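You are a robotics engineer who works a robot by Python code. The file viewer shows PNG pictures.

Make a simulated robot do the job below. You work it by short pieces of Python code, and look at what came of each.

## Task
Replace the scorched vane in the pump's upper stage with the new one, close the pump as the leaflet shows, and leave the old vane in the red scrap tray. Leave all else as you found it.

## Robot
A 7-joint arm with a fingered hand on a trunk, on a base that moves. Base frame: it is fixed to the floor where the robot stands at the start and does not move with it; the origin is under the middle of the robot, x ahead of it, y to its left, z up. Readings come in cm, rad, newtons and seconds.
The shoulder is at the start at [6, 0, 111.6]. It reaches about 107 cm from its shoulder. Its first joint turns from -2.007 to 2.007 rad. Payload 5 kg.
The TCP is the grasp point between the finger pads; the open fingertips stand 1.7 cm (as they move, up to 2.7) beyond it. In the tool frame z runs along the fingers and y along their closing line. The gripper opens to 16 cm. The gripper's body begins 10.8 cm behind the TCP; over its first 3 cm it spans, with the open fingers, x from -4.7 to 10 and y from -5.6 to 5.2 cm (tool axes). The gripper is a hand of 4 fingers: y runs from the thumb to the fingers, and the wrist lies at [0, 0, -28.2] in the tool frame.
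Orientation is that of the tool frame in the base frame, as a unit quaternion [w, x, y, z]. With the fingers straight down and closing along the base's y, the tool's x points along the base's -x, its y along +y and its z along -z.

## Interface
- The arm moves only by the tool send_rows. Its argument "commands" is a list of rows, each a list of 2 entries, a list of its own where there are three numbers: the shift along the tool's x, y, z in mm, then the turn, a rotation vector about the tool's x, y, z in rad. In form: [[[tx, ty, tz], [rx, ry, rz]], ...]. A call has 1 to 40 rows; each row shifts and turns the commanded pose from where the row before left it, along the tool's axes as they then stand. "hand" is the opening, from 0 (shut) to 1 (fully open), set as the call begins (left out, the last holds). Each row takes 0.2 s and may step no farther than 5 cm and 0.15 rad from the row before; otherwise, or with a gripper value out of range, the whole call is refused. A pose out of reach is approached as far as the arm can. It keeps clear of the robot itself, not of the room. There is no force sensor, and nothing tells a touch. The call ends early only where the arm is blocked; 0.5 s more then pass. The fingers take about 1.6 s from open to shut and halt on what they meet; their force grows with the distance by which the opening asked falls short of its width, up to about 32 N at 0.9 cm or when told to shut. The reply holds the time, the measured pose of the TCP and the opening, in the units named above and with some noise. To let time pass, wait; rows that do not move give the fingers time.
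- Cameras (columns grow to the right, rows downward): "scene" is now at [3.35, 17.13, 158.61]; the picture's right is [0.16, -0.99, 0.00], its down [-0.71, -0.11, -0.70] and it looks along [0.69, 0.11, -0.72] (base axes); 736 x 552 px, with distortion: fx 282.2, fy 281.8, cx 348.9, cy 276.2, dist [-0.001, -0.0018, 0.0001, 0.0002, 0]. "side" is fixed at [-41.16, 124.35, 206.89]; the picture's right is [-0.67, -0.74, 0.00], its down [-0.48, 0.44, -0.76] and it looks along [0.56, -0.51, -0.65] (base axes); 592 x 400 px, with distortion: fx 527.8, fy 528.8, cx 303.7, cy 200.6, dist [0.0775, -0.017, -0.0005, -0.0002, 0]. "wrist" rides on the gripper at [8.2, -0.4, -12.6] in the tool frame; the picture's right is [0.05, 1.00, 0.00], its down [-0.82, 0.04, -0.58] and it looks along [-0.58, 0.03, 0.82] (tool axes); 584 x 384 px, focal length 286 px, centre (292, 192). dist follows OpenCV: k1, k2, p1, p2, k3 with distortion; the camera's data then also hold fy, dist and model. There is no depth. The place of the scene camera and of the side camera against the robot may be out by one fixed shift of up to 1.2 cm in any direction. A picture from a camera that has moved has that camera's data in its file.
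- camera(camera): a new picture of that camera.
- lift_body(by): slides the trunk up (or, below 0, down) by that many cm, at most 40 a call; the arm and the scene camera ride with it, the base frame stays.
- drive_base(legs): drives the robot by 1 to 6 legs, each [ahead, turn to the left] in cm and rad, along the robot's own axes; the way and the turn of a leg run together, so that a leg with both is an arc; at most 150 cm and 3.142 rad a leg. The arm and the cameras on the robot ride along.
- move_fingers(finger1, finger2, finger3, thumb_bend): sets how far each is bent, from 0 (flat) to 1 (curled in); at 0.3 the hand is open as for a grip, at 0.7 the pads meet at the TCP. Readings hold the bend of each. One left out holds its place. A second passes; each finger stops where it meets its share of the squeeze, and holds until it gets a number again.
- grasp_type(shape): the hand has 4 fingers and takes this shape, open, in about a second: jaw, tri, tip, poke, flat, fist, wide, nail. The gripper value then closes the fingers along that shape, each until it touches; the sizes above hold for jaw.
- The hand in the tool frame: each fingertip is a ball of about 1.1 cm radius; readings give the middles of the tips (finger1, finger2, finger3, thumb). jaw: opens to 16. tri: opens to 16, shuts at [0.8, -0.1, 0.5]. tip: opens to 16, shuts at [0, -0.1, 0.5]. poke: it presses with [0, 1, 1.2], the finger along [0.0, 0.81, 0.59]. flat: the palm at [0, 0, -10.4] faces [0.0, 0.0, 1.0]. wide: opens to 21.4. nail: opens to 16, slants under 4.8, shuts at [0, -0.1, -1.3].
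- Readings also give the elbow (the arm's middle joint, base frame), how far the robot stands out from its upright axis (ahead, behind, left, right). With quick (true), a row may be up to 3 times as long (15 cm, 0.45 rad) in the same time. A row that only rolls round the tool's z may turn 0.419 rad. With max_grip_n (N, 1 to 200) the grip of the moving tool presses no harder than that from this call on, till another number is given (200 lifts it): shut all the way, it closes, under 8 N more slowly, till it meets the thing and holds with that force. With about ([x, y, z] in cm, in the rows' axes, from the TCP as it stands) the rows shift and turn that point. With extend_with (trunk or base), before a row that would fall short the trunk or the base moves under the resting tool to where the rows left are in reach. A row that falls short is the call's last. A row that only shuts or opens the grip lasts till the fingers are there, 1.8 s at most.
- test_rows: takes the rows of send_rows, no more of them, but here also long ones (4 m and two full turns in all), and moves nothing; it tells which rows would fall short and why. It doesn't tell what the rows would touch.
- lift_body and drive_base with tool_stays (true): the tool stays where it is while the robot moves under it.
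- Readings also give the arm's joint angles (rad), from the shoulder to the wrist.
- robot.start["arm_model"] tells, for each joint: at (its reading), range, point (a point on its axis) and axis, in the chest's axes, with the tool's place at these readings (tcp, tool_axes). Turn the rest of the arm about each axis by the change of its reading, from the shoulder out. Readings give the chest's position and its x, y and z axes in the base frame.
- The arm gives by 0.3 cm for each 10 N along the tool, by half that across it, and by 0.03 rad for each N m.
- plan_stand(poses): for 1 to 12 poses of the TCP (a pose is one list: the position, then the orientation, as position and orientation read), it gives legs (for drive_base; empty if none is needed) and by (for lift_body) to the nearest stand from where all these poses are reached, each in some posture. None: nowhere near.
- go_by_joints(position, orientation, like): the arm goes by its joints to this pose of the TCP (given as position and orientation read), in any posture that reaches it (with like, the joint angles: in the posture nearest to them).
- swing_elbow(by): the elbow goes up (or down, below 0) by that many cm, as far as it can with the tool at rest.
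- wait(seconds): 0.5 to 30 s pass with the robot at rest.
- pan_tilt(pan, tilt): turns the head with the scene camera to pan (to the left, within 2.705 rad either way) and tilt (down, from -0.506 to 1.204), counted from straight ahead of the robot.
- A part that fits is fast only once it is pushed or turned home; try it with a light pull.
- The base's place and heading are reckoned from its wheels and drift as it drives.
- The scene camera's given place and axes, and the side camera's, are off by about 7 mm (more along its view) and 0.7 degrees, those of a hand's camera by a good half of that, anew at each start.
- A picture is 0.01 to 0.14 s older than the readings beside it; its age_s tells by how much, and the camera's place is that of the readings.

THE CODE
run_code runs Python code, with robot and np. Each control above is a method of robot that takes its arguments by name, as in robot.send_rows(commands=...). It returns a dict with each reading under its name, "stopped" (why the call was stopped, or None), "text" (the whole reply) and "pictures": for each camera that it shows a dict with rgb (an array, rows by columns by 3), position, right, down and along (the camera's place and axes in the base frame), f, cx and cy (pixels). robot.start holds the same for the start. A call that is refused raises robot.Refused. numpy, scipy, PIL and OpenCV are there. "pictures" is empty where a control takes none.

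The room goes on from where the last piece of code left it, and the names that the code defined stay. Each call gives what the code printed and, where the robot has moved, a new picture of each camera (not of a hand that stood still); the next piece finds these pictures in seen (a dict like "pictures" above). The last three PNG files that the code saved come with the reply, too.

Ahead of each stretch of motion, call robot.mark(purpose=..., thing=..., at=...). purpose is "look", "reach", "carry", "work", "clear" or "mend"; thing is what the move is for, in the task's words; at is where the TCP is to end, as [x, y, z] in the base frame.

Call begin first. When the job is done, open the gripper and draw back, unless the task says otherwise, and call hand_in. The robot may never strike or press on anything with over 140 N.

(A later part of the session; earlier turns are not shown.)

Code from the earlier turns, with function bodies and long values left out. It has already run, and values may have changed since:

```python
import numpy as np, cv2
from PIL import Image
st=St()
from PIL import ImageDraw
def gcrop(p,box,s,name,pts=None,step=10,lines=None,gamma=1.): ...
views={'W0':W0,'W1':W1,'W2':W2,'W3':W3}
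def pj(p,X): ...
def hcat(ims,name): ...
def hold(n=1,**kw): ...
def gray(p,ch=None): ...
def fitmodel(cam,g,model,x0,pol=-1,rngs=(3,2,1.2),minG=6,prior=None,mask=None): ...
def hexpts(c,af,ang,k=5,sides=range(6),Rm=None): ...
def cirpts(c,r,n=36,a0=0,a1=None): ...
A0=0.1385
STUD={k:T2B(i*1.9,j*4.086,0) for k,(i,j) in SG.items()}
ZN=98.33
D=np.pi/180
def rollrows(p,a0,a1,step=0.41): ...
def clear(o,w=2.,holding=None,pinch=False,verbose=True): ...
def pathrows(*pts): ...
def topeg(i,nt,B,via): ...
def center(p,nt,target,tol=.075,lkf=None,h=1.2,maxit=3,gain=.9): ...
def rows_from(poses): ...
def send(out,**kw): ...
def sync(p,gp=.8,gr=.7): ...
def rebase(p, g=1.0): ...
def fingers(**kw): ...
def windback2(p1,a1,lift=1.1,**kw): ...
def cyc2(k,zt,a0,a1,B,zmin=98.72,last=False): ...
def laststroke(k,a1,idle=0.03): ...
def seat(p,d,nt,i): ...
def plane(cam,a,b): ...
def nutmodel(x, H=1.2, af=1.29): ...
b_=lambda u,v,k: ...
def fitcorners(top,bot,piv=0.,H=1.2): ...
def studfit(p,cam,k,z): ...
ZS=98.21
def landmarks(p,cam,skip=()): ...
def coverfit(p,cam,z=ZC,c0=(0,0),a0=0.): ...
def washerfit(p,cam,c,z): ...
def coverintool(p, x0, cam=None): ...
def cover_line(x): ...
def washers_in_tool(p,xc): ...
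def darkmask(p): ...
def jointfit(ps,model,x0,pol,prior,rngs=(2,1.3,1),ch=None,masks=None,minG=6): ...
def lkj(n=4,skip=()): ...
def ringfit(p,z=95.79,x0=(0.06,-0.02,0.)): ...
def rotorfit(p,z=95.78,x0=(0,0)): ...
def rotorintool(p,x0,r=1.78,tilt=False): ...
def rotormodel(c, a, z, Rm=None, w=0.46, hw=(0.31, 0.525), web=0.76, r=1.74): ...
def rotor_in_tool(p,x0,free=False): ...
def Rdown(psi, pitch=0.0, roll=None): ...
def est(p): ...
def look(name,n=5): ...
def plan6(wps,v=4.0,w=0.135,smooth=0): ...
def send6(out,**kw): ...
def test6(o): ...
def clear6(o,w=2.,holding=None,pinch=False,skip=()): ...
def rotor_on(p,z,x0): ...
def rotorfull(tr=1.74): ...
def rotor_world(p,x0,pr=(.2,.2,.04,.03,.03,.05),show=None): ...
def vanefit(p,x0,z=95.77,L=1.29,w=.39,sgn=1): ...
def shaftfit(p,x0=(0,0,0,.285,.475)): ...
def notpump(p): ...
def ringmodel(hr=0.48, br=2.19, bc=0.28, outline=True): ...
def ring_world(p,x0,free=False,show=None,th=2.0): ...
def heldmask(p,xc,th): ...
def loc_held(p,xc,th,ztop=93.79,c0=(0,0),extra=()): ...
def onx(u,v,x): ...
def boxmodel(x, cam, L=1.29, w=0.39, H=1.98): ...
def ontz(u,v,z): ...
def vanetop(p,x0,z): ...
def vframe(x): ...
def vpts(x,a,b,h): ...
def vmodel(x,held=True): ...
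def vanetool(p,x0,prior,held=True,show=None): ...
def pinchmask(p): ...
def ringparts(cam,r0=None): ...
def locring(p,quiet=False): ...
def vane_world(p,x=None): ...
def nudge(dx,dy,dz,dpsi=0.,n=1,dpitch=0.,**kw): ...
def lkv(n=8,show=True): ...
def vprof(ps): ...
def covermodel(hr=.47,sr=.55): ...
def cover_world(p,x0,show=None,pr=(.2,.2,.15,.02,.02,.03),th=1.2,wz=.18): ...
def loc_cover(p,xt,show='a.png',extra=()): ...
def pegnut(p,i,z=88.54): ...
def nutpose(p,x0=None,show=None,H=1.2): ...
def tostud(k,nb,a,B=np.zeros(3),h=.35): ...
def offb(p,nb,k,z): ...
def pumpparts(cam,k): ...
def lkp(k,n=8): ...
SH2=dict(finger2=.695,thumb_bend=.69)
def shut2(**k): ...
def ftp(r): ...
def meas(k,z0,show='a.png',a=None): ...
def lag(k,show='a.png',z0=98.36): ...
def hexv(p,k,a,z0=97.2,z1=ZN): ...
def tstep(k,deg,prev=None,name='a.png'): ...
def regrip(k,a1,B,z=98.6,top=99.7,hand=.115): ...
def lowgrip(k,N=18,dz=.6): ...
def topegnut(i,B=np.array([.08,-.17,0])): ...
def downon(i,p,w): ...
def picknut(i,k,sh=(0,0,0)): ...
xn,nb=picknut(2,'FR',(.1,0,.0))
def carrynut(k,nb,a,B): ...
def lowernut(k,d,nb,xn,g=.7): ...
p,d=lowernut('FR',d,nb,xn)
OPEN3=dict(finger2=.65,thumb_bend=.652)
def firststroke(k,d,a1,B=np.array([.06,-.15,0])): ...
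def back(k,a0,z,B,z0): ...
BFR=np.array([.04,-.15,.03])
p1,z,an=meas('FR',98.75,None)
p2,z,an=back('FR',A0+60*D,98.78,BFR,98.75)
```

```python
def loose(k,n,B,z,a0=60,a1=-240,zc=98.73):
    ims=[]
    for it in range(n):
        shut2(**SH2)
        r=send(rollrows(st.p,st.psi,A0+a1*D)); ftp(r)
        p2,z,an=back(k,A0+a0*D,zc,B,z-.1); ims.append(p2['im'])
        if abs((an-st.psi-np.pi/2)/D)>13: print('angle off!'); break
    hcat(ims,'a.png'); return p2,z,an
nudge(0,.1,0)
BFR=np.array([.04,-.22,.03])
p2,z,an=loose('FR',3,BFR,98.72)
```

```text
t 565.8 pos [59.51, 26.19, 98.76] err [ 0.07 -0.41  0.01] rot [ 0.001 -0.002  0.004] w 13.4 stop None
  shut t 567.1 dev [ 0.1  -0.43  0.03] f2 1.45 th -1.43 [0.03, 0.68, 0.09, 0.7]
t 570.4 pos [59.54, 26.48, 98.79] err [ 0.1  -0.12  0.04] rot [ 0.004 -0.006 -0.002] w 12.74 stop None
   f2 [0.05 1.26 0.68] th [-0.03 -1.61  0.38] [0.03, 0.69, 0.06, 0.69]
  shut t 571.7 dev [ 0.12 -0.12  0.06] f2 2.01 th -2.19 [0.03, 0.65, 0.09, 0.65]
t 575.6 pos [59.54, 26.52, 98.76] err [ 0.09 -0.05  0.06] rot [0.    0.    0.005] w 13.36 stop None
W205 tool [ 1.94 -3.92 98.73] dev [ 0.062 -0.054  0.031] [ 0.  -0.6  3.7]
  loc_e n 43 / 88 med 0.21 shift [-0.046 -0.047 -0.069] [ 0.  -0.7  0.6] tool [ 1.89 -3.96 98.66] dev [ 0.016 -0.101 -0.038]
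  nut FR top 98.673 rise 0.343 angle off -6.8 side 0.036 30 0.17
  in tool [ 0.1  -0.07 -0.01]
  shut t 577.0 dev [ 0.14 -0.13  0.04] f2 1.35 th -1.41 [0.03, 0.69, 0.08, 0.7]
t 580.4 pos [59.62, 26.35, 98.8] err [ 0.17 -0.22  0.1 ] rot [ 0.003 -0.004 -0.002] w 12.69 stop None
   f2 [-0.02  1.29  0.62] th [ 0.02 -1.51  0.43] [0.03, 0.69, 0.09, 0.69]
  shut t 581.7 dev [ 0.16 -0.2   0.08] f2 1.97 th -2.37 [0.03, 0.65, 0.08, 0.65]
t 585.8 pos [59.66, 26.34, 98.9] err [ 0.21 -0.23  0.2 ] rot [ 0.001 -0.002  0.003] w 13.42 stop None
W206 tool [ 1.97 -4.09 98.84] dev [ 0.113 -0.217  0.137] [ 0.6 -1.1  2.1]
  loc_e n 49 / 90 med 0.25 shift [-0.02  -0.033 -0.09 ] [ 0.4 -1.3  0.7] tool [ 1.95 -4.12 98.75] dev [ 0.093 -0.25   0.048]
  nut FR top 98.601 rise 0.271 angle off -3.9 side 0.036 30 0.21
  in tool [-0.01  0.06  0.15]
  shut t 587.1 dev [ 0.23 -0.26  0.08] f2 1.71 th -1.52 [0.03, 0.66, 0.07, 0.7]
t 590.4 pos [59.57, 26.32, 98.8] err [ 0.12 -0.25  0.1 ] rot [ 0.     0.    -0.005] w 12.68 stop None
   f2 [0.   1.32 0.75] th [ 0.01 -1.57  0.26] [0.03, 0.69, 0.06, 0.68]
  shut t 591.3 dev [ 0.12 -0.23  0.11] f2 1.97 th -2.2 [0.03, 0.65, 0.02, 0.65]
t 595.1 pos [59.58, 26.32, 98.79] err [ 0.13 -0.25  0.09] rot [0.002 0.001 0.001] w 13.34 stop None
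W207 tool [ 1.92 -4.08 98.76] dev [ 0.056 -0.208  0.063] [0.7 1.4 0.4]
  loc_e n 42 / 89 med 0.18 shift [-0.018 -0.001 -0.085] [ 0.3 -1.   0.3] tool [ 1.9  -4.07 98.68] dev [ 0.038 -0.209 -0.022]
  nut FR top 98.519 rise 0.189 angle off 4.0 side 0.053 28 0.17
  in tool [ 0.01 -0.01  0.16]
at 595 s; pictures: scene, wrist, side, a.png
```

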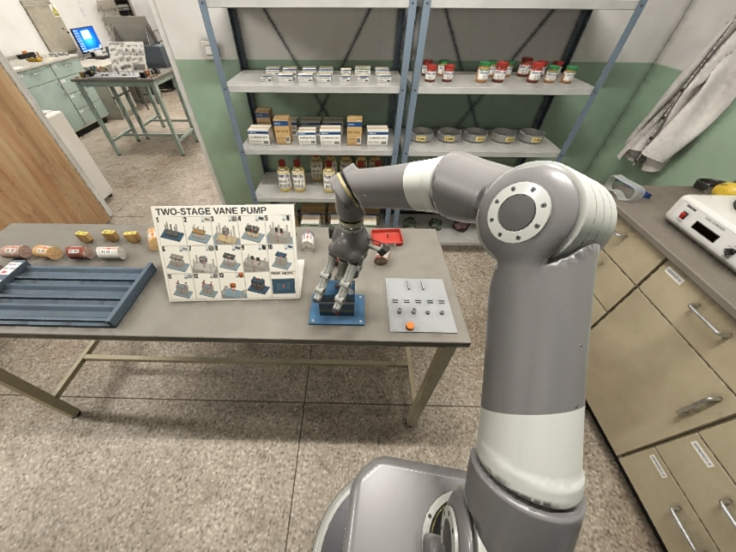

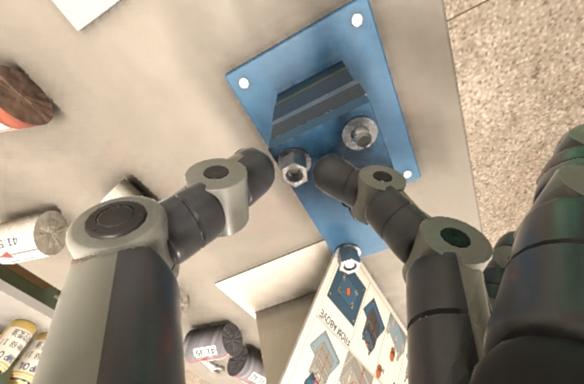

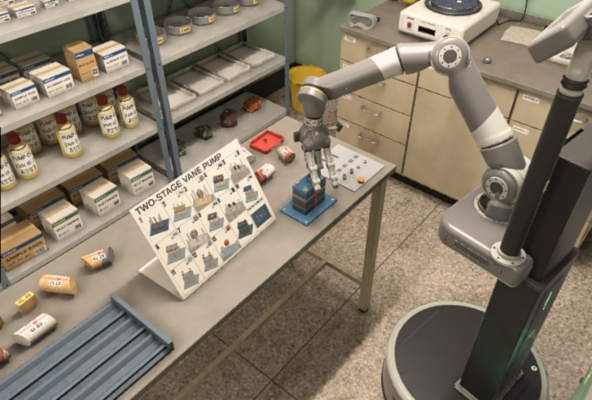

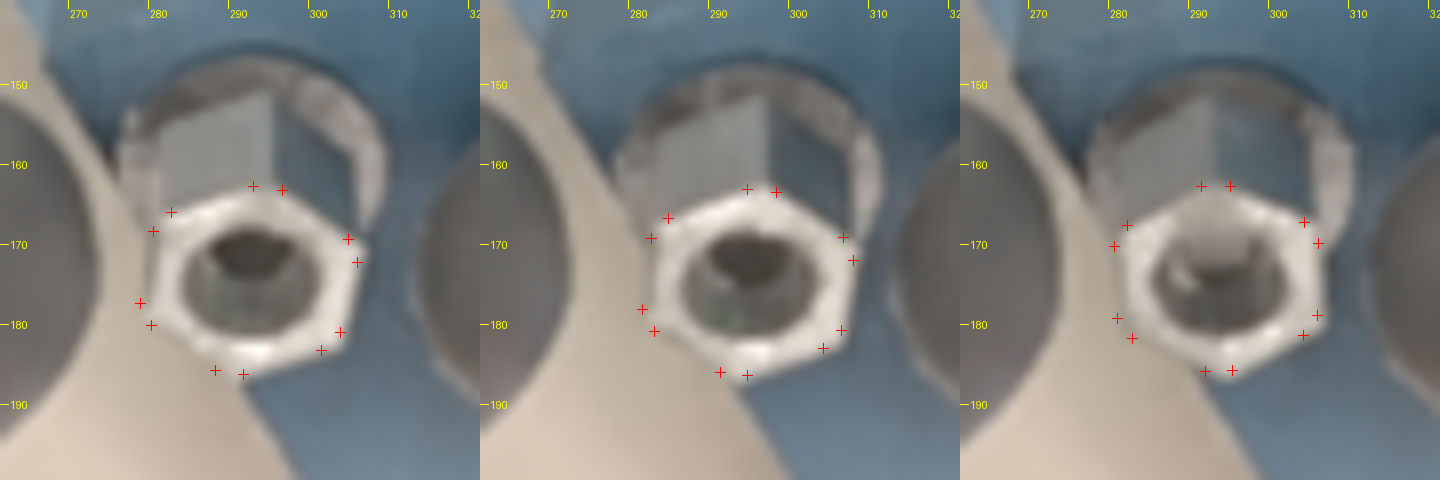

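```python
p2,z,an=loose('FR',1,BFR,98.52,zc=98.72)
def prof(p):
    c=pj(p['cam'],STUD[p['k']]+[0,0,98.35])[0] if 'k' in p else (294,174)
    u=int(round(c[0])); g=gray(p); print(np.round(g[166:188,u-1:u+2].mean(1)).astype(int).tolist())
p2['k']='FR'; prof(p2); gcrop(p2,(272,145,316,195),14,'a.png',gamma=.8,step=5)
```

```text
shut t 596.4 dev [ 0.16 -0.27  0.12] f2 1.3 th -1.39 [0.03, 0.68, 0.02, 0.7]
t 599.7 pos [59.6, 26.32, 98.78] err [ 0.15 -0.25  0.08] rot [-0.004 -0.003 -0.002] w 12.57 stop None
   f2 [-0.01  1.3   0.7 ] th [ 0.   -1.42  0.62] [0.03, 0.69, 0.02, 0.7]
  shut t 600.7 dev [ 0.14 -0.23  0.05] f2 2.01 th -2.33 [0.03, 0.65, 0.02, 0.65]
t 604.5 pos [59.53, 26.35, 98.71] err [ 0.08 -0.22  0.02] rot [-0.002 -0.001  0.001] w 13.4 stop None
W208 tool [ 1.86 -4.03 98.71] dev [-0.01  -0.173  0.016] [-0.3 -1.1  0.6]
  loc_e n 41 / 91 med 0.19 shift [ 0.123  0.058 -0.01 ] [ 0.3 -1.5  0.5] tool [ 1.99 -3.99 98.7 ] dev [ 0.113 -0.115  0.006]
  nut FR top 98.454 rise 0.124 angle off 0.4 side 0.033 30 0.19
  in tool [0.12 0.03 0.24]
[148, 140, 130, 121, 108, 102, 107, 105, 87, 59, 50, 54, 66, 143, 219, 194, 177, 168, 115, 77, 80, 90]
at 604 s; pictures: scene, wrist, side, a.png
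```

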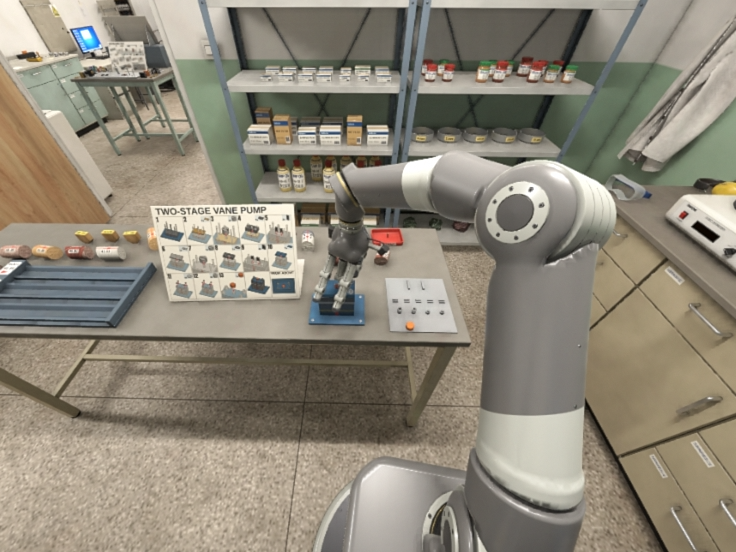

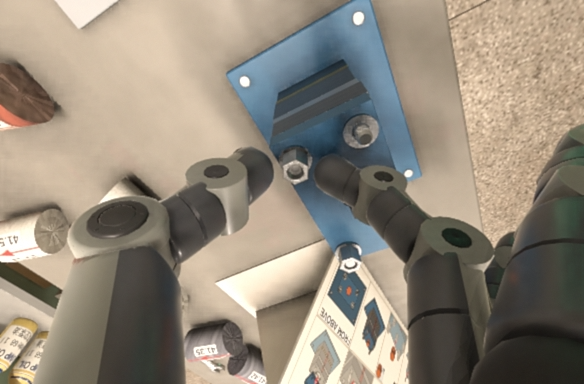

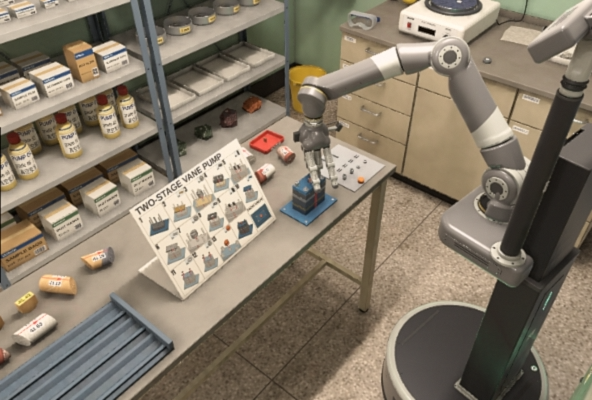

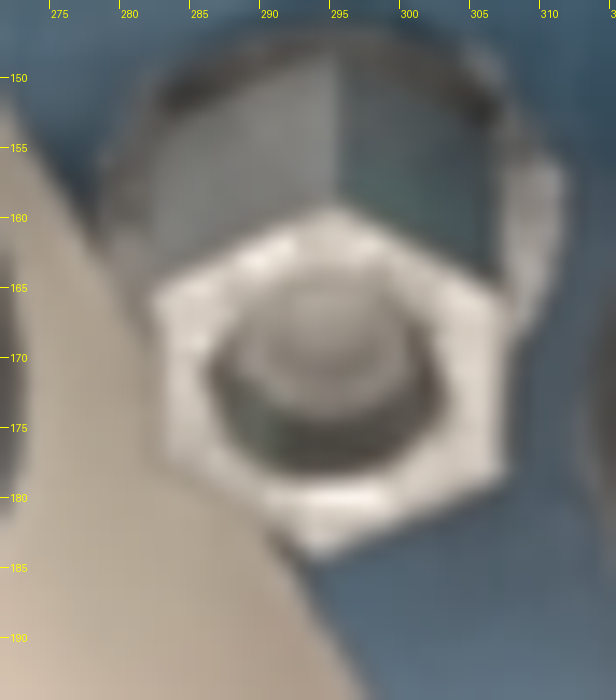

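```python
def holefit(p,k,z0=98.5):
    cam=p['cam']; g=gray(p)
    x,i=fitmodel(cam,g,lambda x:hexpts([x[0],x[1],z0],1.29,x[2],6),[*STUD[k][:2],st.psi+np.pi/2 if 'psi0' not in p else p['psi0']],rngs=(3,1.5,1),prior=[.3,.3,.3])
    return pj(cam,[x[0],x[1],z0])[0]
def series(names,k,psi):
    out=[]
    for n in names:
        p=views[n]; p['psi0']=psi+np.pi/2; c=holefit(p,k)
        g=p['f32']; M=np.array([[1/10,0,c[0]-13],[0,1/10,c[1]-13]],float)
        im=cv2.warpAffine(g.astype(np.float32),M,(260,260),flags=cv2.INTER_CUBIC|cv2.WARP_INVERSE_MAP)
        im=Image.fromarray((255*(im.clip(0,255)/255)**.7).astype(np.uint8)); d=ImageDraw.Draw(im)
        for v in(-2,0,2,4,6): d.line([(0,130+v*10),(25,130+v*10)],fill=(255,0,0))
        d.text((5,5),n,fill=(255,255,0)); out.append(im)
    return hcat(out,'tmp.png') or Image.open('tmp.png').copy()
import cv2
A=series(['W171','W173','W174','W175','W176'],'FL',A0+66*D); B_=series(['W204','W205','W206','W207','W208'],'FR',A0+60*D)
W=Image.new('RGB',(A.width,A.height*2)); W.paste(A,(0,0)); W.paste(B_,(0,A.height)); W.save('a.png')
```

```text
at 604 s; pictures: tmp.png, a.png
```

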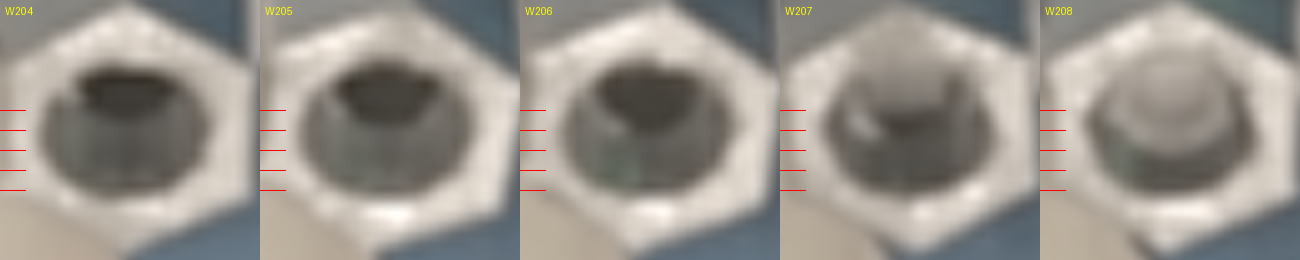

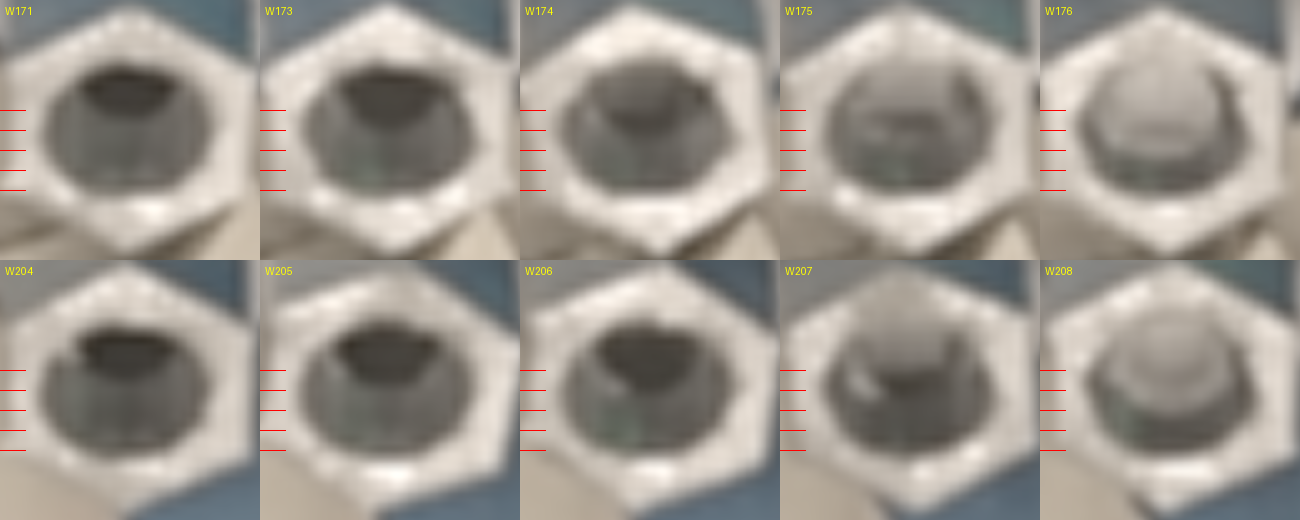

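```python
nudge(-.05,-.08,-.03)
shut2(**SH2)
r=send(rollrows(st.p,st.psi,A0-240*D,step=.36)); ftp(r)
p1,a=lag('FR',None)
p2,z,an=back('FR',A0-60*D,98.66,np.array([.08,-.14,.03]),98.35)
p2['k']='FR'; prof(p2); hcat([gcrop(q,(272,145,316,195),12,None,gamma=.8,step=5) for q in(p1,p2)],'a.png')
```

```text
t 605.1 pos [59.56, 26.38, 98.68] err [ 0.15 -0.1   0.02] rot [ 0.001 -0.002 -0.002] w 13.4 stop None
  shut t 606.3 dev [ 0.11 -0.09  0.02] f2 1.24 th -1.49 [0.03, 0.68, 0.02, 0.69]
t 610.0 pos [59.46, 26.37, 98.84] err [ 0.05 -0.11  0.18] rot [ 0.001 -0.003 -0.005] w 12.65 stop None
   f2 [-0.04  1.34  0.53] th [-0.04 -1.53  0.44] [0.03, 0.69, 0.02, 0.7]
W209 tool [ 1.74 -4.06 98.81] dev [-0.085 -0.131  0.151] [ 1.9 -3.9 -4.9]
  loc_e n 40 / 63 med 0.17 shift [ 0.115 -0.031  0.02 ] [ 0.3 -1.9  0.5] tool [ 1.85 -4.11 98.83] dev [ 0.03  -0.162  0.172]
  psi -240 lag 15.4 top 98.42 7 0.09
  shut t 610.9 dev [ 0.05 -0.09  0.15] f2 2.04 th -2.27 [0.03, 0.65, 0.02, 0.65]
t 613.6 pos [59.55, 26.38, 98.83] err [ 0.14 -0.11  0.2 ] rot [-0.001 -0.002  0.   ] w 13.43 stop None
W210 tool [ 1.89 -4.06 98.73] dev [ 0.067 -0.111  0.096] [ 0.2 -2.2 -0.4]
  loc_e n 57 / 76 med 0.3 shift [ 0.025 -0.059 -0.112] [ 0.2 -0.4  0.1] tool [ 1.91 -4.12 98.61] dev [ 0.092 -0.17  -0.016]
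  nut FR top 98.257 rise -0.073 angle off 28.8 side 0.012 26 0.15
  in tool [0.03 0.01 0.36]
[146, 148, 147, 148, 160, 169, 170, 173, 185, 186, 140, 81, 65, 94, 171, 234, 230, 167, 171, 183, 182, 183]
at 614 s; pictures: scene, wrist, side, a.png
```

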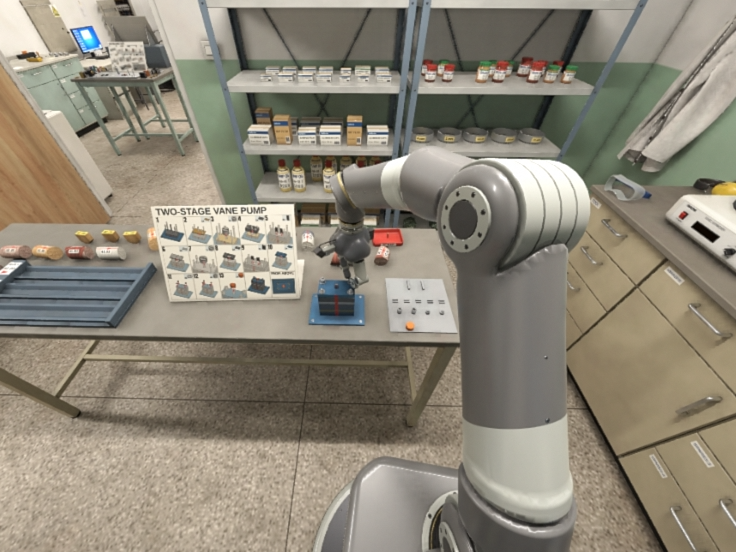

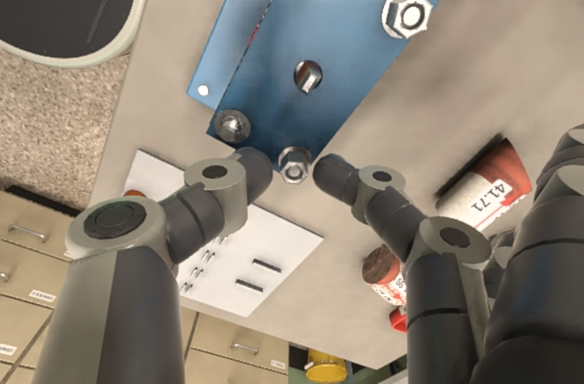

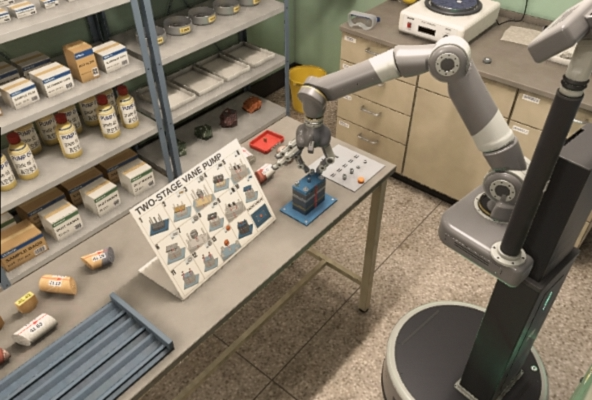

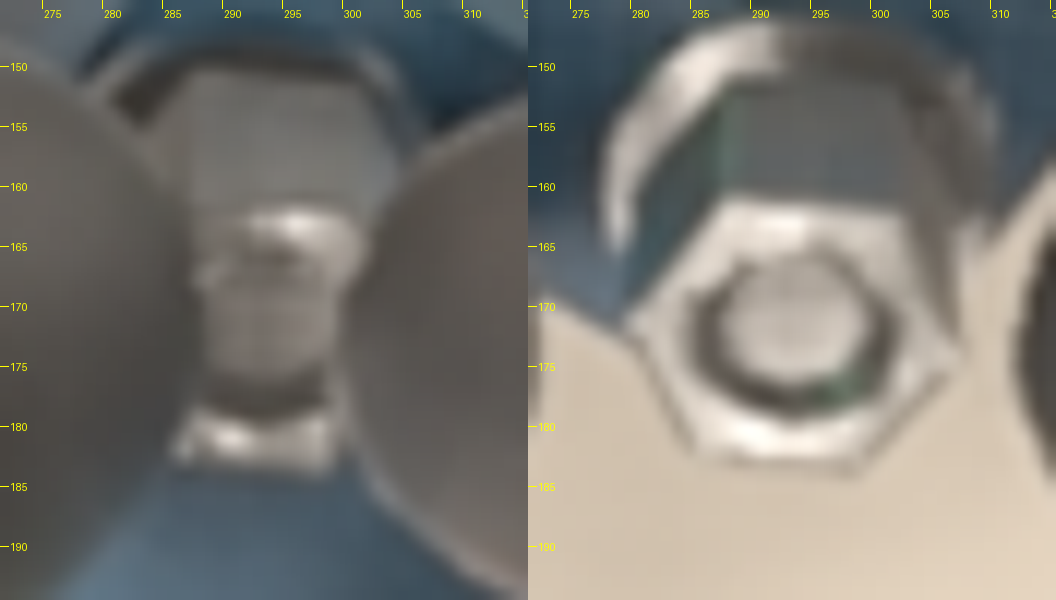

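```python
p0=st.p.copy(); a0=st.psi; a1=A0-31*D; pz=np.r_[p0[:2],98.6]
send(np.array([np.r_[p0+[0,0,z_],a0+(a1-a0)*s,0] for s,z_ in((.15,.2),(.42,.3),(.7,.3),(.92,.15),(1,0))]))
pa,a=lag('FR',None,z0=98.33); it=pa['Q'].inv().apply(STUD['FR']+[0,0,ZN]-pa['t']); print(it.round(2))
assert abs(a)<10*D
def lowgrip(k,it=np.zeros(3),N=18,zc=98.05):
    p0=st.p+st.R.apply(it*[.7,.7,0]); p1=np.r_[p0[:2],zc]
    r=send(pathrows((p0+p1)/2,p1),hand=0.09,max_grip_n=N)
    r=hold(2,hand=0.05,max_grip_n=N); ftp(r)
    p,a=lag(k,None); p['it']=p['Q'].inv().apply(STUD[k]+[0,0,ZN]-p['t']); print(p['it'].round(2)); p['psi']=st.psi; return p
def tstep(k,deg,prev,name='a.png',rate=7.,g=.8):
    a1=st.psi; n=int(np.ceil(deg/rate))+1; s=np.cumsum([.5]+[1]*(n-2)+[.6]); s=s/s[-1]*deg
    c=st.R.apply(prev['it']*[g,g*.5,0]); p0=st.p.copy()
    r=send(np.array([np.r_[p0+c*min(1,(j+1)/2),a1-b*D,0] for j,b in enumerate(s)])); ftp(r)
    p,a=lag(k,None); p['it']=p['Q'].inv().apply(STUD[k]+[0,0,ZN]-p['t']); print(p['it'].round(2)); p['psi']=st.psi
    hcat([gcrop(q,(272,140,316,190),12,None,gamma=.8,step=5,lines=hexv(q,k,q['psi']+np.pi/2)) for q in(prev,p)],name); return p
pb=lowgrip('FR',it)
assert pb['t'][2]<98.75
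pc=tstep('FR',55,pb,rate=8)
```

```text
t 615.0 pos [59.57, 26.43, 98.81] err [ 0.16 -0.06  0.18] rot [ 0.004 -0.003 -0.002] w 13.32 stop None
W211 tool [ 1.94 -4.04 98.69] dev [ 0.109 -0.087  0.064] [ 2.3 -2.6 -1.9]
  loc_e n 61 / 103 med 0.29 shift [ 0.024  0.004 -0.077] [-1.5  0.7  0.5] tool [ 1.96 -4.04 98.62] dev [ 0.133 -0.083 -0.013]
  psi -31 lag -2.8 top 98.33 35 0.09
[ 0.03 -0.07  0.29]
t 615.9 pos [59.65, 26.39, 98.49] err [ 0.27 -0.06  0.44] rot [ 0.005 -0.005 -0.004] w 1.56 stop None
t 617.3 pos [59.7, 26.32, 98.4] err [ 0.32 -0.13  0.35] rot [ 0.003 -0.005 -0.008] w 1.26 stop None
   f2 [0.06 1.31 0.41] th [-0.02 -1.31  0.07] [0.2, 0.7, 0.26, 0.67]
W212 tool [ 1.99 -4.1  98.31] dev [ 0.206 -0.097  0.257] [ 2.8 -2.9 -6.2]
  loc_e n 62 / 93 med 0.41 shift [-0.103 -0.012  0.033] [ 0.2 -1.7  1.2] tool [ 1.88 -4.09 98.34] dev [ 0.103 -0.109  0.29 ]
  psi -31 lag 2.6 top 98.29 4 0.02
[-0.01  0.01  0.01]
t 619.6 pos [59.64, 26.21, 98.51] err [ 0.26 -0.24  0.46] rot [-0.002  0.001 -0.   ] w 1.05 stop None
   f2 [0.04 1.18 0.51] th [ 0.04 -1.44  0.18] [0.27, 0.7, 0.27, 0.67]
W213 tool [ 1.93 -4.19 98.44] dev [ 0.155 -0.202  0.394] [-0.6  0.3 -1.3]
  loc_e n 22 / 47 med 0.08 shift [ 0.02  -0.006 -0.003] [-0.1 -0.1 -0.3] tool [ 1.95 -4.2  98.44] dev [ 0.175 -0.209  0.39 ]
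  psi -86 lag 3.5 top 98.37 4 0.03
[ 0.12 -0.04  0.11]
at 621 s; pictures: scene, wrist, side, a.png
```

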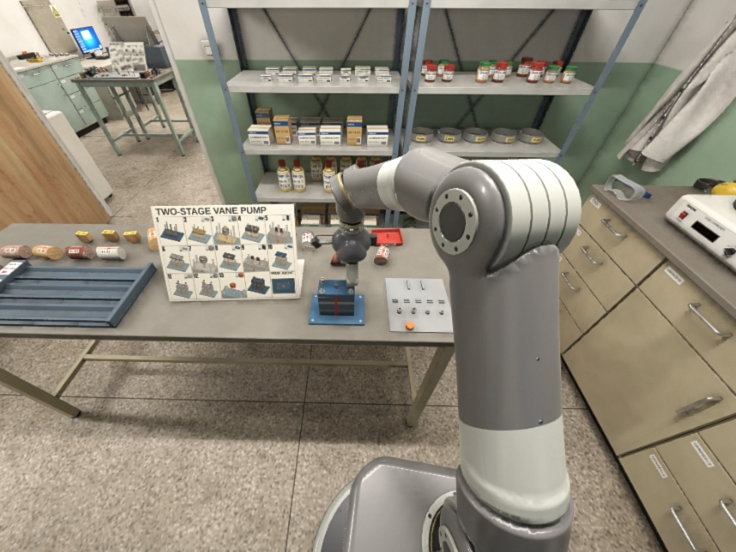

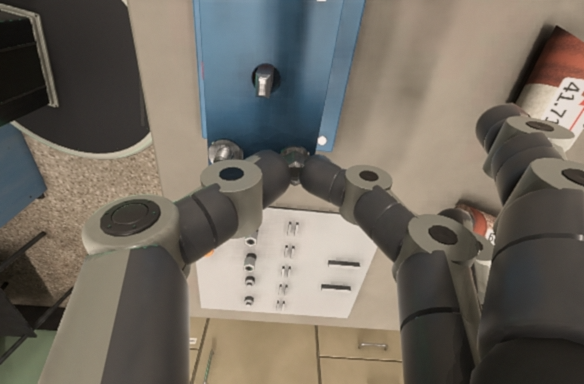

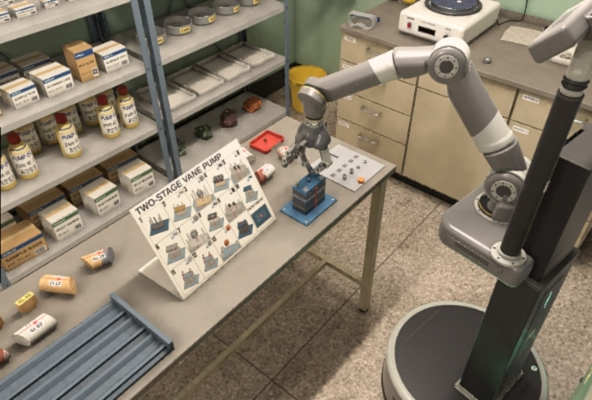

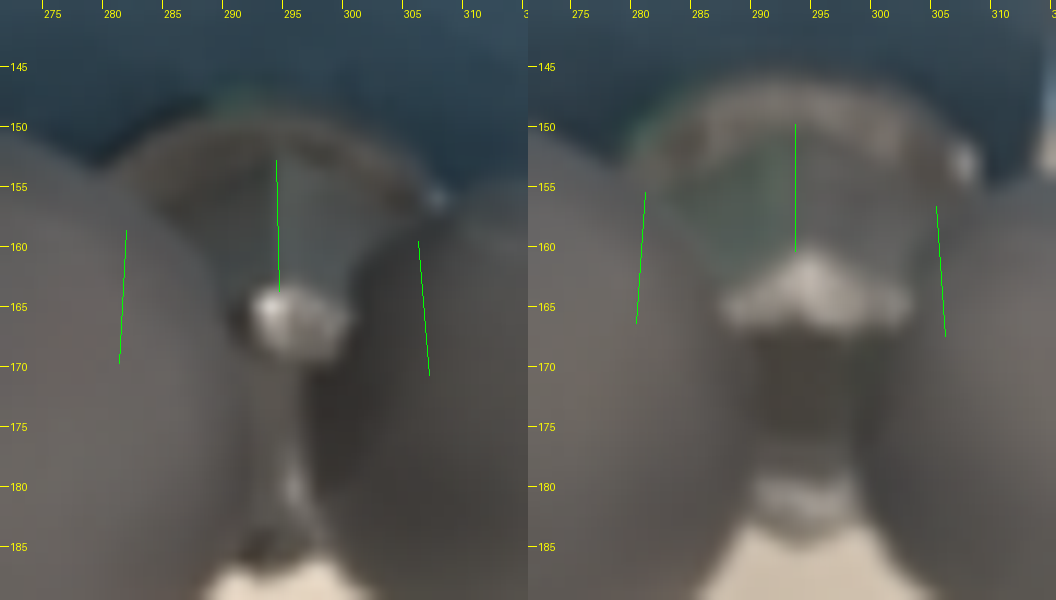

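```python
pd_=tstep('FR',40,pc)
```

```text
t 623.2 pos [59.47, 26.33, 98.49] err [ 0.12 -0.21  0.44] rot [-0.002 -0.001 -0.004] w 0.94 stop None
   f2 [-0.02  1.28  0.51] th [ 0.04 -1.44  0.18] [0.27, 0.69, 0.27, 0.68]
W214 tool [ 1.78 -4.14 98.45] dev [ 0.034 -0.259  0.399] [-0.   0.8 -3.6]
  loc_e n 18 / 75 med 0.29 shift [0.006 0.022 0.011] [-0.6  0.2 -0.5] tool [ 1.79 -4.12 98.46] dev [ 0.039 -0.237  0.41 ]
  psi -126 lag 4.4 top 98.35 5 0.07
[0.09 0.07 0.13]
at 624 s; pictures: scene, wrist, side, a.png
```

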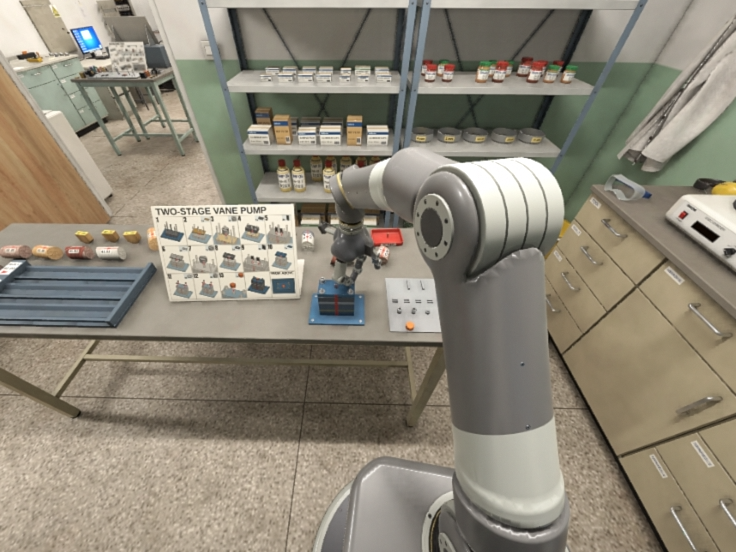

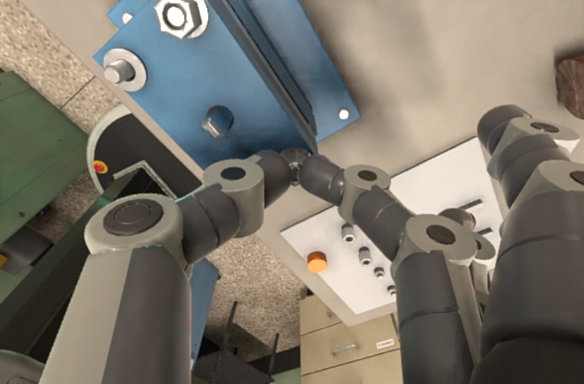

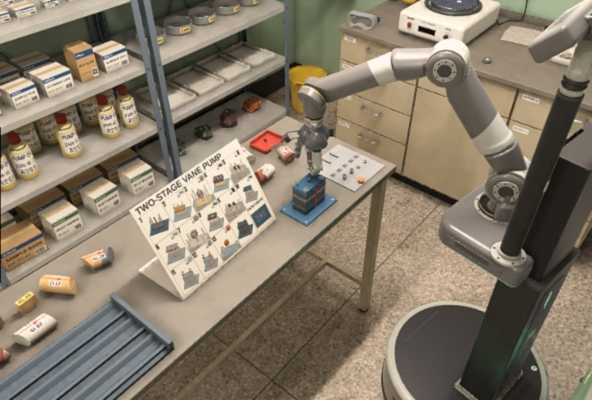

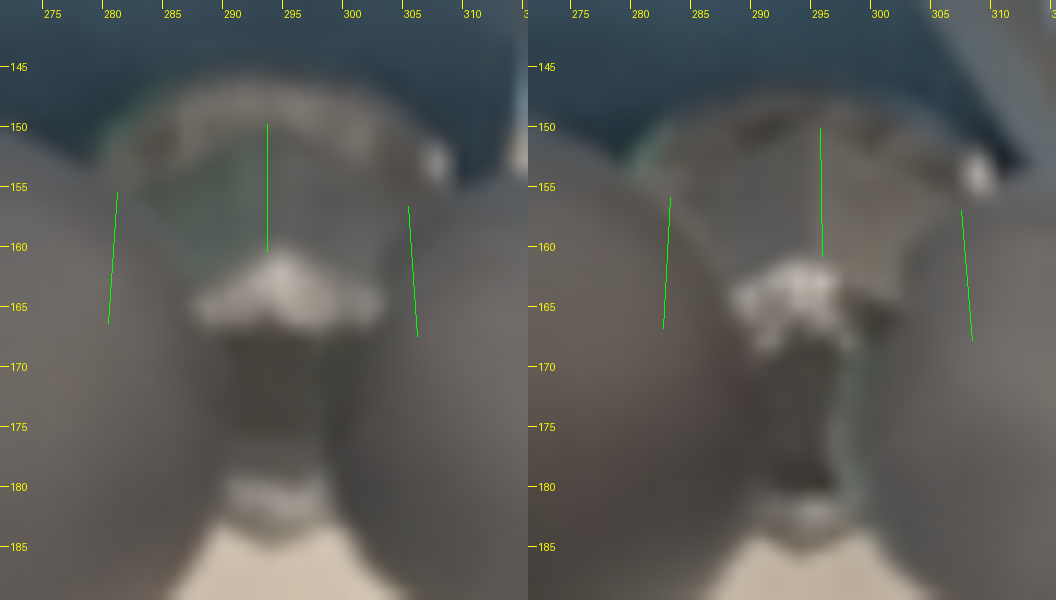

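```python
pe=tstep('FR',40,pd_)
```

```text
t 626.1 pos [58.99, 26.29, 98.44] err [-0.42 -0.3   0.39] rot [-0.003  0.004 -0.005] w 0.77 stop None
   f2 [0.02 1.07 0.45] th [-0.02 -1.24  0.24] [0.27, 0.7, 0.27, 0.68]
W215 tool [ 1.39 -4.1  98.37] dev [-0.421 -0.328  0.32 ] [-1.3  3.7 -4.1]
  loc_e n 40 / 87 med 0.27 shift [-0.089 -0.039  0.143] [-0.5  0.2 -0.6] tool [ 1.29 -4.13 98.51] dev [-0.51  -0.367  0.462]
  psi -166 lag 33.4 top 98.37 4 0.04
[0.6  0.1  0.18]
at 626 s; pictures: scene, wrist, side, a.png
```

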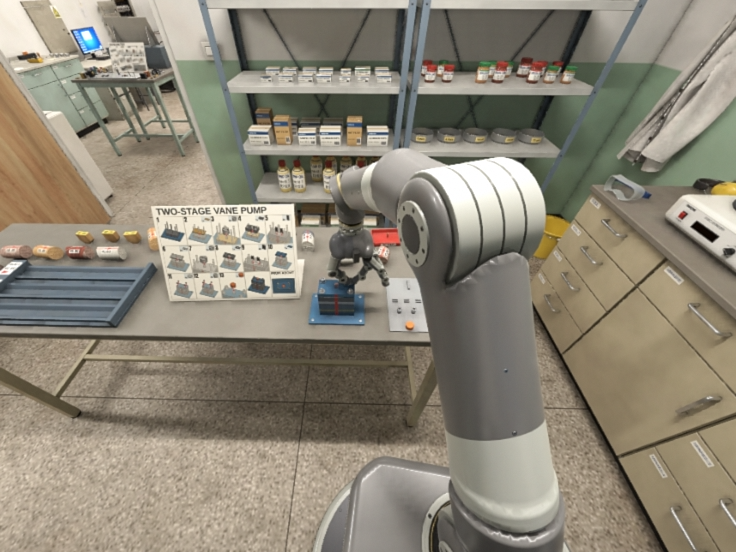

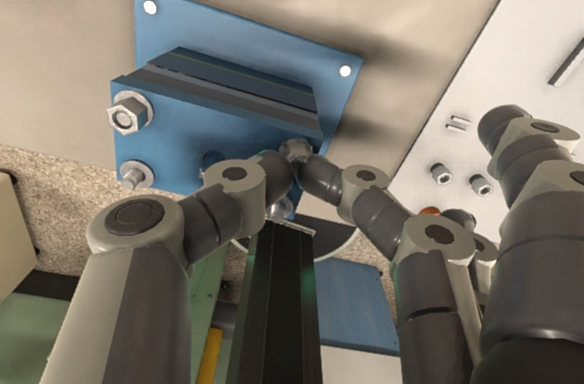

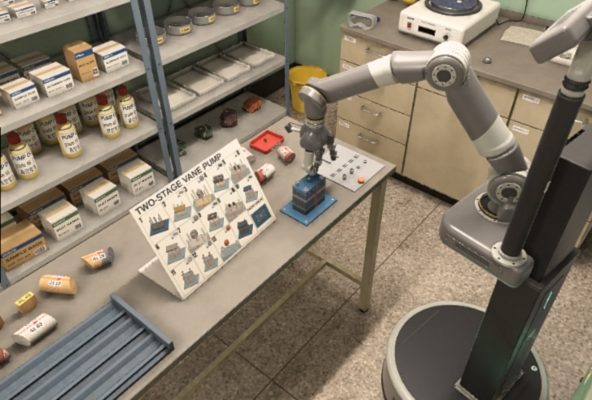

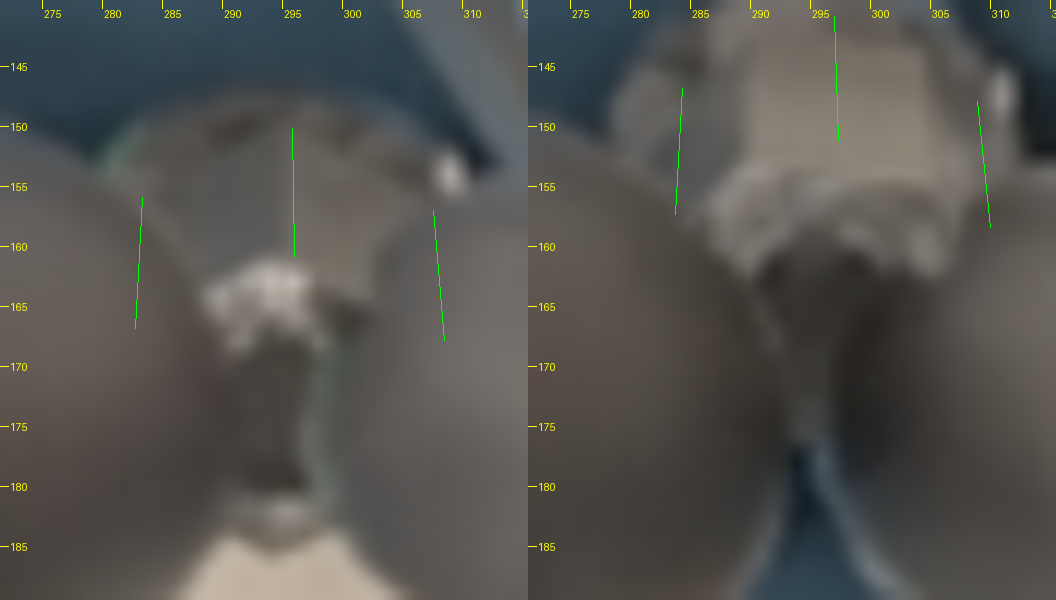

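```python
def reseat(k,a1,B,z=98.6,top=99.3):
    p1=STUD[k]-B; a0=st.psi; n=max(2,int(np.ceil(abs(a1-a0)/.135)))
    o=[np.r_[st.p+[0,0,.55],a0,0],np.r_[(st.p+p1)[:2]/2,top,a0,0]]+[np.r_[p1+[0,0,top if j<n else (top+z)/2],a0+(a1-a0)*j/n,0] for j in range(1,n+1)]+[np.r_[p1+[0,0,z],a1,0]]
    r=send(np.array(o),hand=0.12); ftp(r)
    p,a=lag(k,None,z0=98.33); p['it']=p['Q'].inv().apply(STUD[k]+[0,0,ZN]-p['t']); print(p['it'].round(2)); p['k']=k; prof(p)
    gcrop(p,(262,140,326,200),11,'a.png',gamma=.8,step=5); return p,a
pa,a=reseat('FR',A0-135*D,np.array([.05,-.18,0]))
```

```text
t 628.2 pos [59.49, 26.3, 98.73] err [ 0.05 -0.23  0.13] rot [-0.004  0.    -0.006] w 1.9 stop None
   f2 [-0.05  2.    0.62] th [ 0.01 -2.26  0.38] [0.03, 0.65, 0.02, 0.65]
W216 tool [ 1.88 -4.18 98.67] dev [ 0.042 -0.272  0.071] [-2.8  0.  -4.4]
  loc_e n 40 / 97 med 0.21 shift [ 0.057 -0.011  0.059] [-0.1 -0.1 -1.3] tool [ 1.93 -4.19 98.73] dev [ 0.099 -0.283  0.13 ]
  psi -135 lag -5.6 top 98.38 32 0.15
[ 0.05 -0.1   0.4 ]
[86, 89, 88, 86, 87, 84, 85, 90, 92, 81, 59, 53, 68, 96, 104, 98, 101, 137, 170, 175, 173, 173]
at 628 s; pictures: scene, wrist, side, a.png
```

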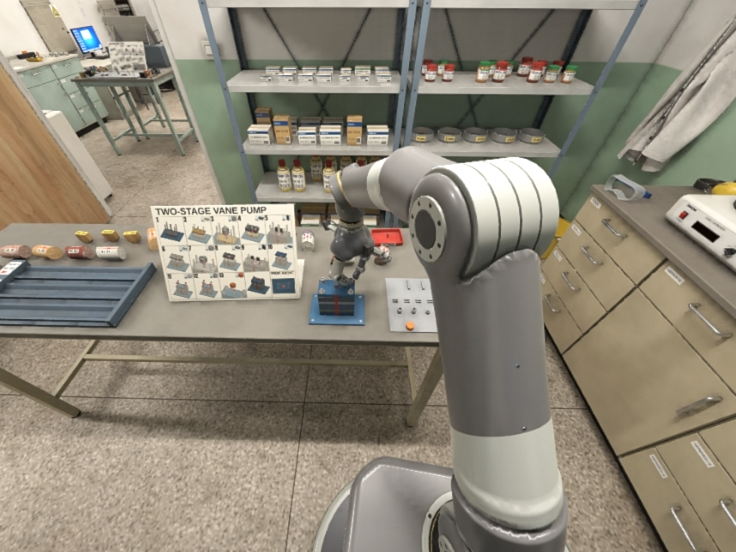

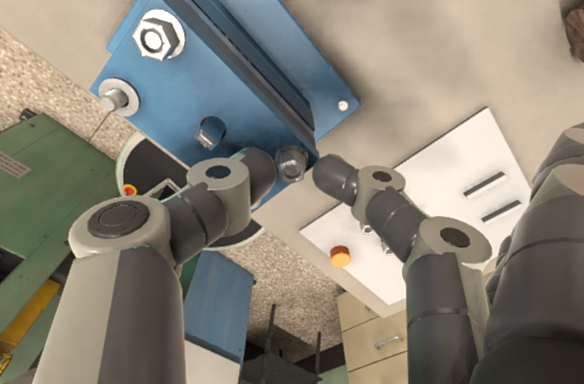

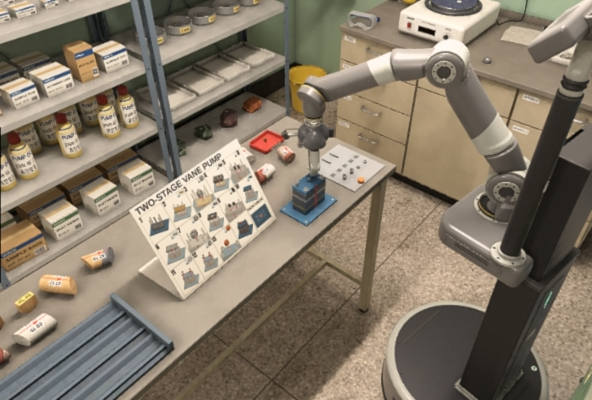

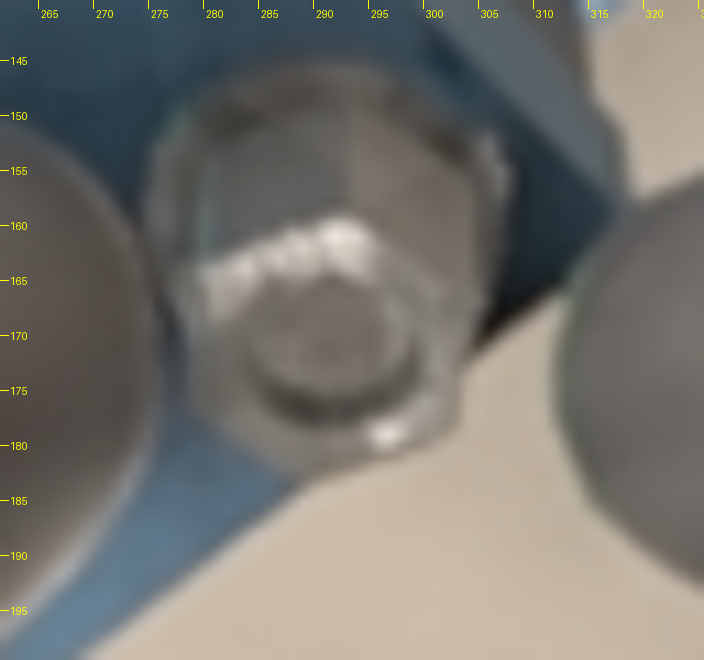

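```python
def lowgrip(k,it=np.zeros(3),N=18,zc=98.05,da=0.):
    p0=st.p+st.R.apply(it*[.8,.7,0]); p1=np.r_[p0[:2],zc]; a=st.psi+da
    r=send(np.array([np.r_[(p0+p1)/2,a,0],np.r_[p1,a,0]]),hand=0.09,max_grip_n=N)
    r=hold(2,hand=0.05,max_grip_n=N); ftp(r)
    p,a=lag(k,None); p['it']=p['Q'].inv().apply(STUD[k]+[0,0,ZN]-p['t']); print(p['it'].round(2)); p['psi']=st.psi; return p
pb=lowgrip('FR',pa['it'],da=-4*D,N=20)
assert pb['t'][2]<98.75
pc=tstep('FR',22,pb,rate=6,g=1.)
```

```text
t 629.1 pos [59.59, 26.36, 98.5] err [ 0.18 -0.25  0.45] rot [-0.002 -0.001 -0.005] w 1.5 stop None
t 630.5 pos [59.54, 26.37, 98.5] err [ 0.13 -0.24  0.45] rot [-0.002 -0.001 -0.005] w 1.09 stop None
   f2 [0.07 1.24 0.44] th [ 0.04 -1.3   0.2 ] [0.26, 0.7, 0.18, 0.68]
W217 tool [ 1.83 -4.09 98.42] dev [ 0.01  -0.274  0.367] [-1.5 -0.5 -4.5]
  loc_e n 30 / 80 med 0.4 shift [-0.019 -0.021  0.073] [-0.1  0.3 -0.1] tool [ 1.81 -4.11 98.49] dev [-0.009 -0.295  0.441]
  psi -139 lag 3.8 top 98.34 2 0.02
[0.09 0.04 0.16]
t 632.4 pos [59.53, 26.36, 98.64] err [ 0.04 -0.3   0.59] rot [ 0.006 -0.001 -0.   ] w 0.97 stop None
   f2 [0.01 1.29 0.55] th [-0.03 -1.42  0.33] [0.1, 0.7, 0.12, 0.68]
W218 tool [ 1.93 -4.09 98.47] dev [ 0.04  -0.309  0.422] [ 3.9 -0.7 -1.7]
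  loc_e n 34 / 87 med 0.38 shift [ 0.048  0.031 -0.017] [ 0.3  0.2 -0.2] tool [ 1.98 -4.07 98.46] dev [ 0.088 -0.278  0.405]
  psi -161 lag 6.1 top 98.38 4 0.01
[-0.09 -0.01  0.13]
at 633 s; pictures: scene, wrist, side, a.png
```

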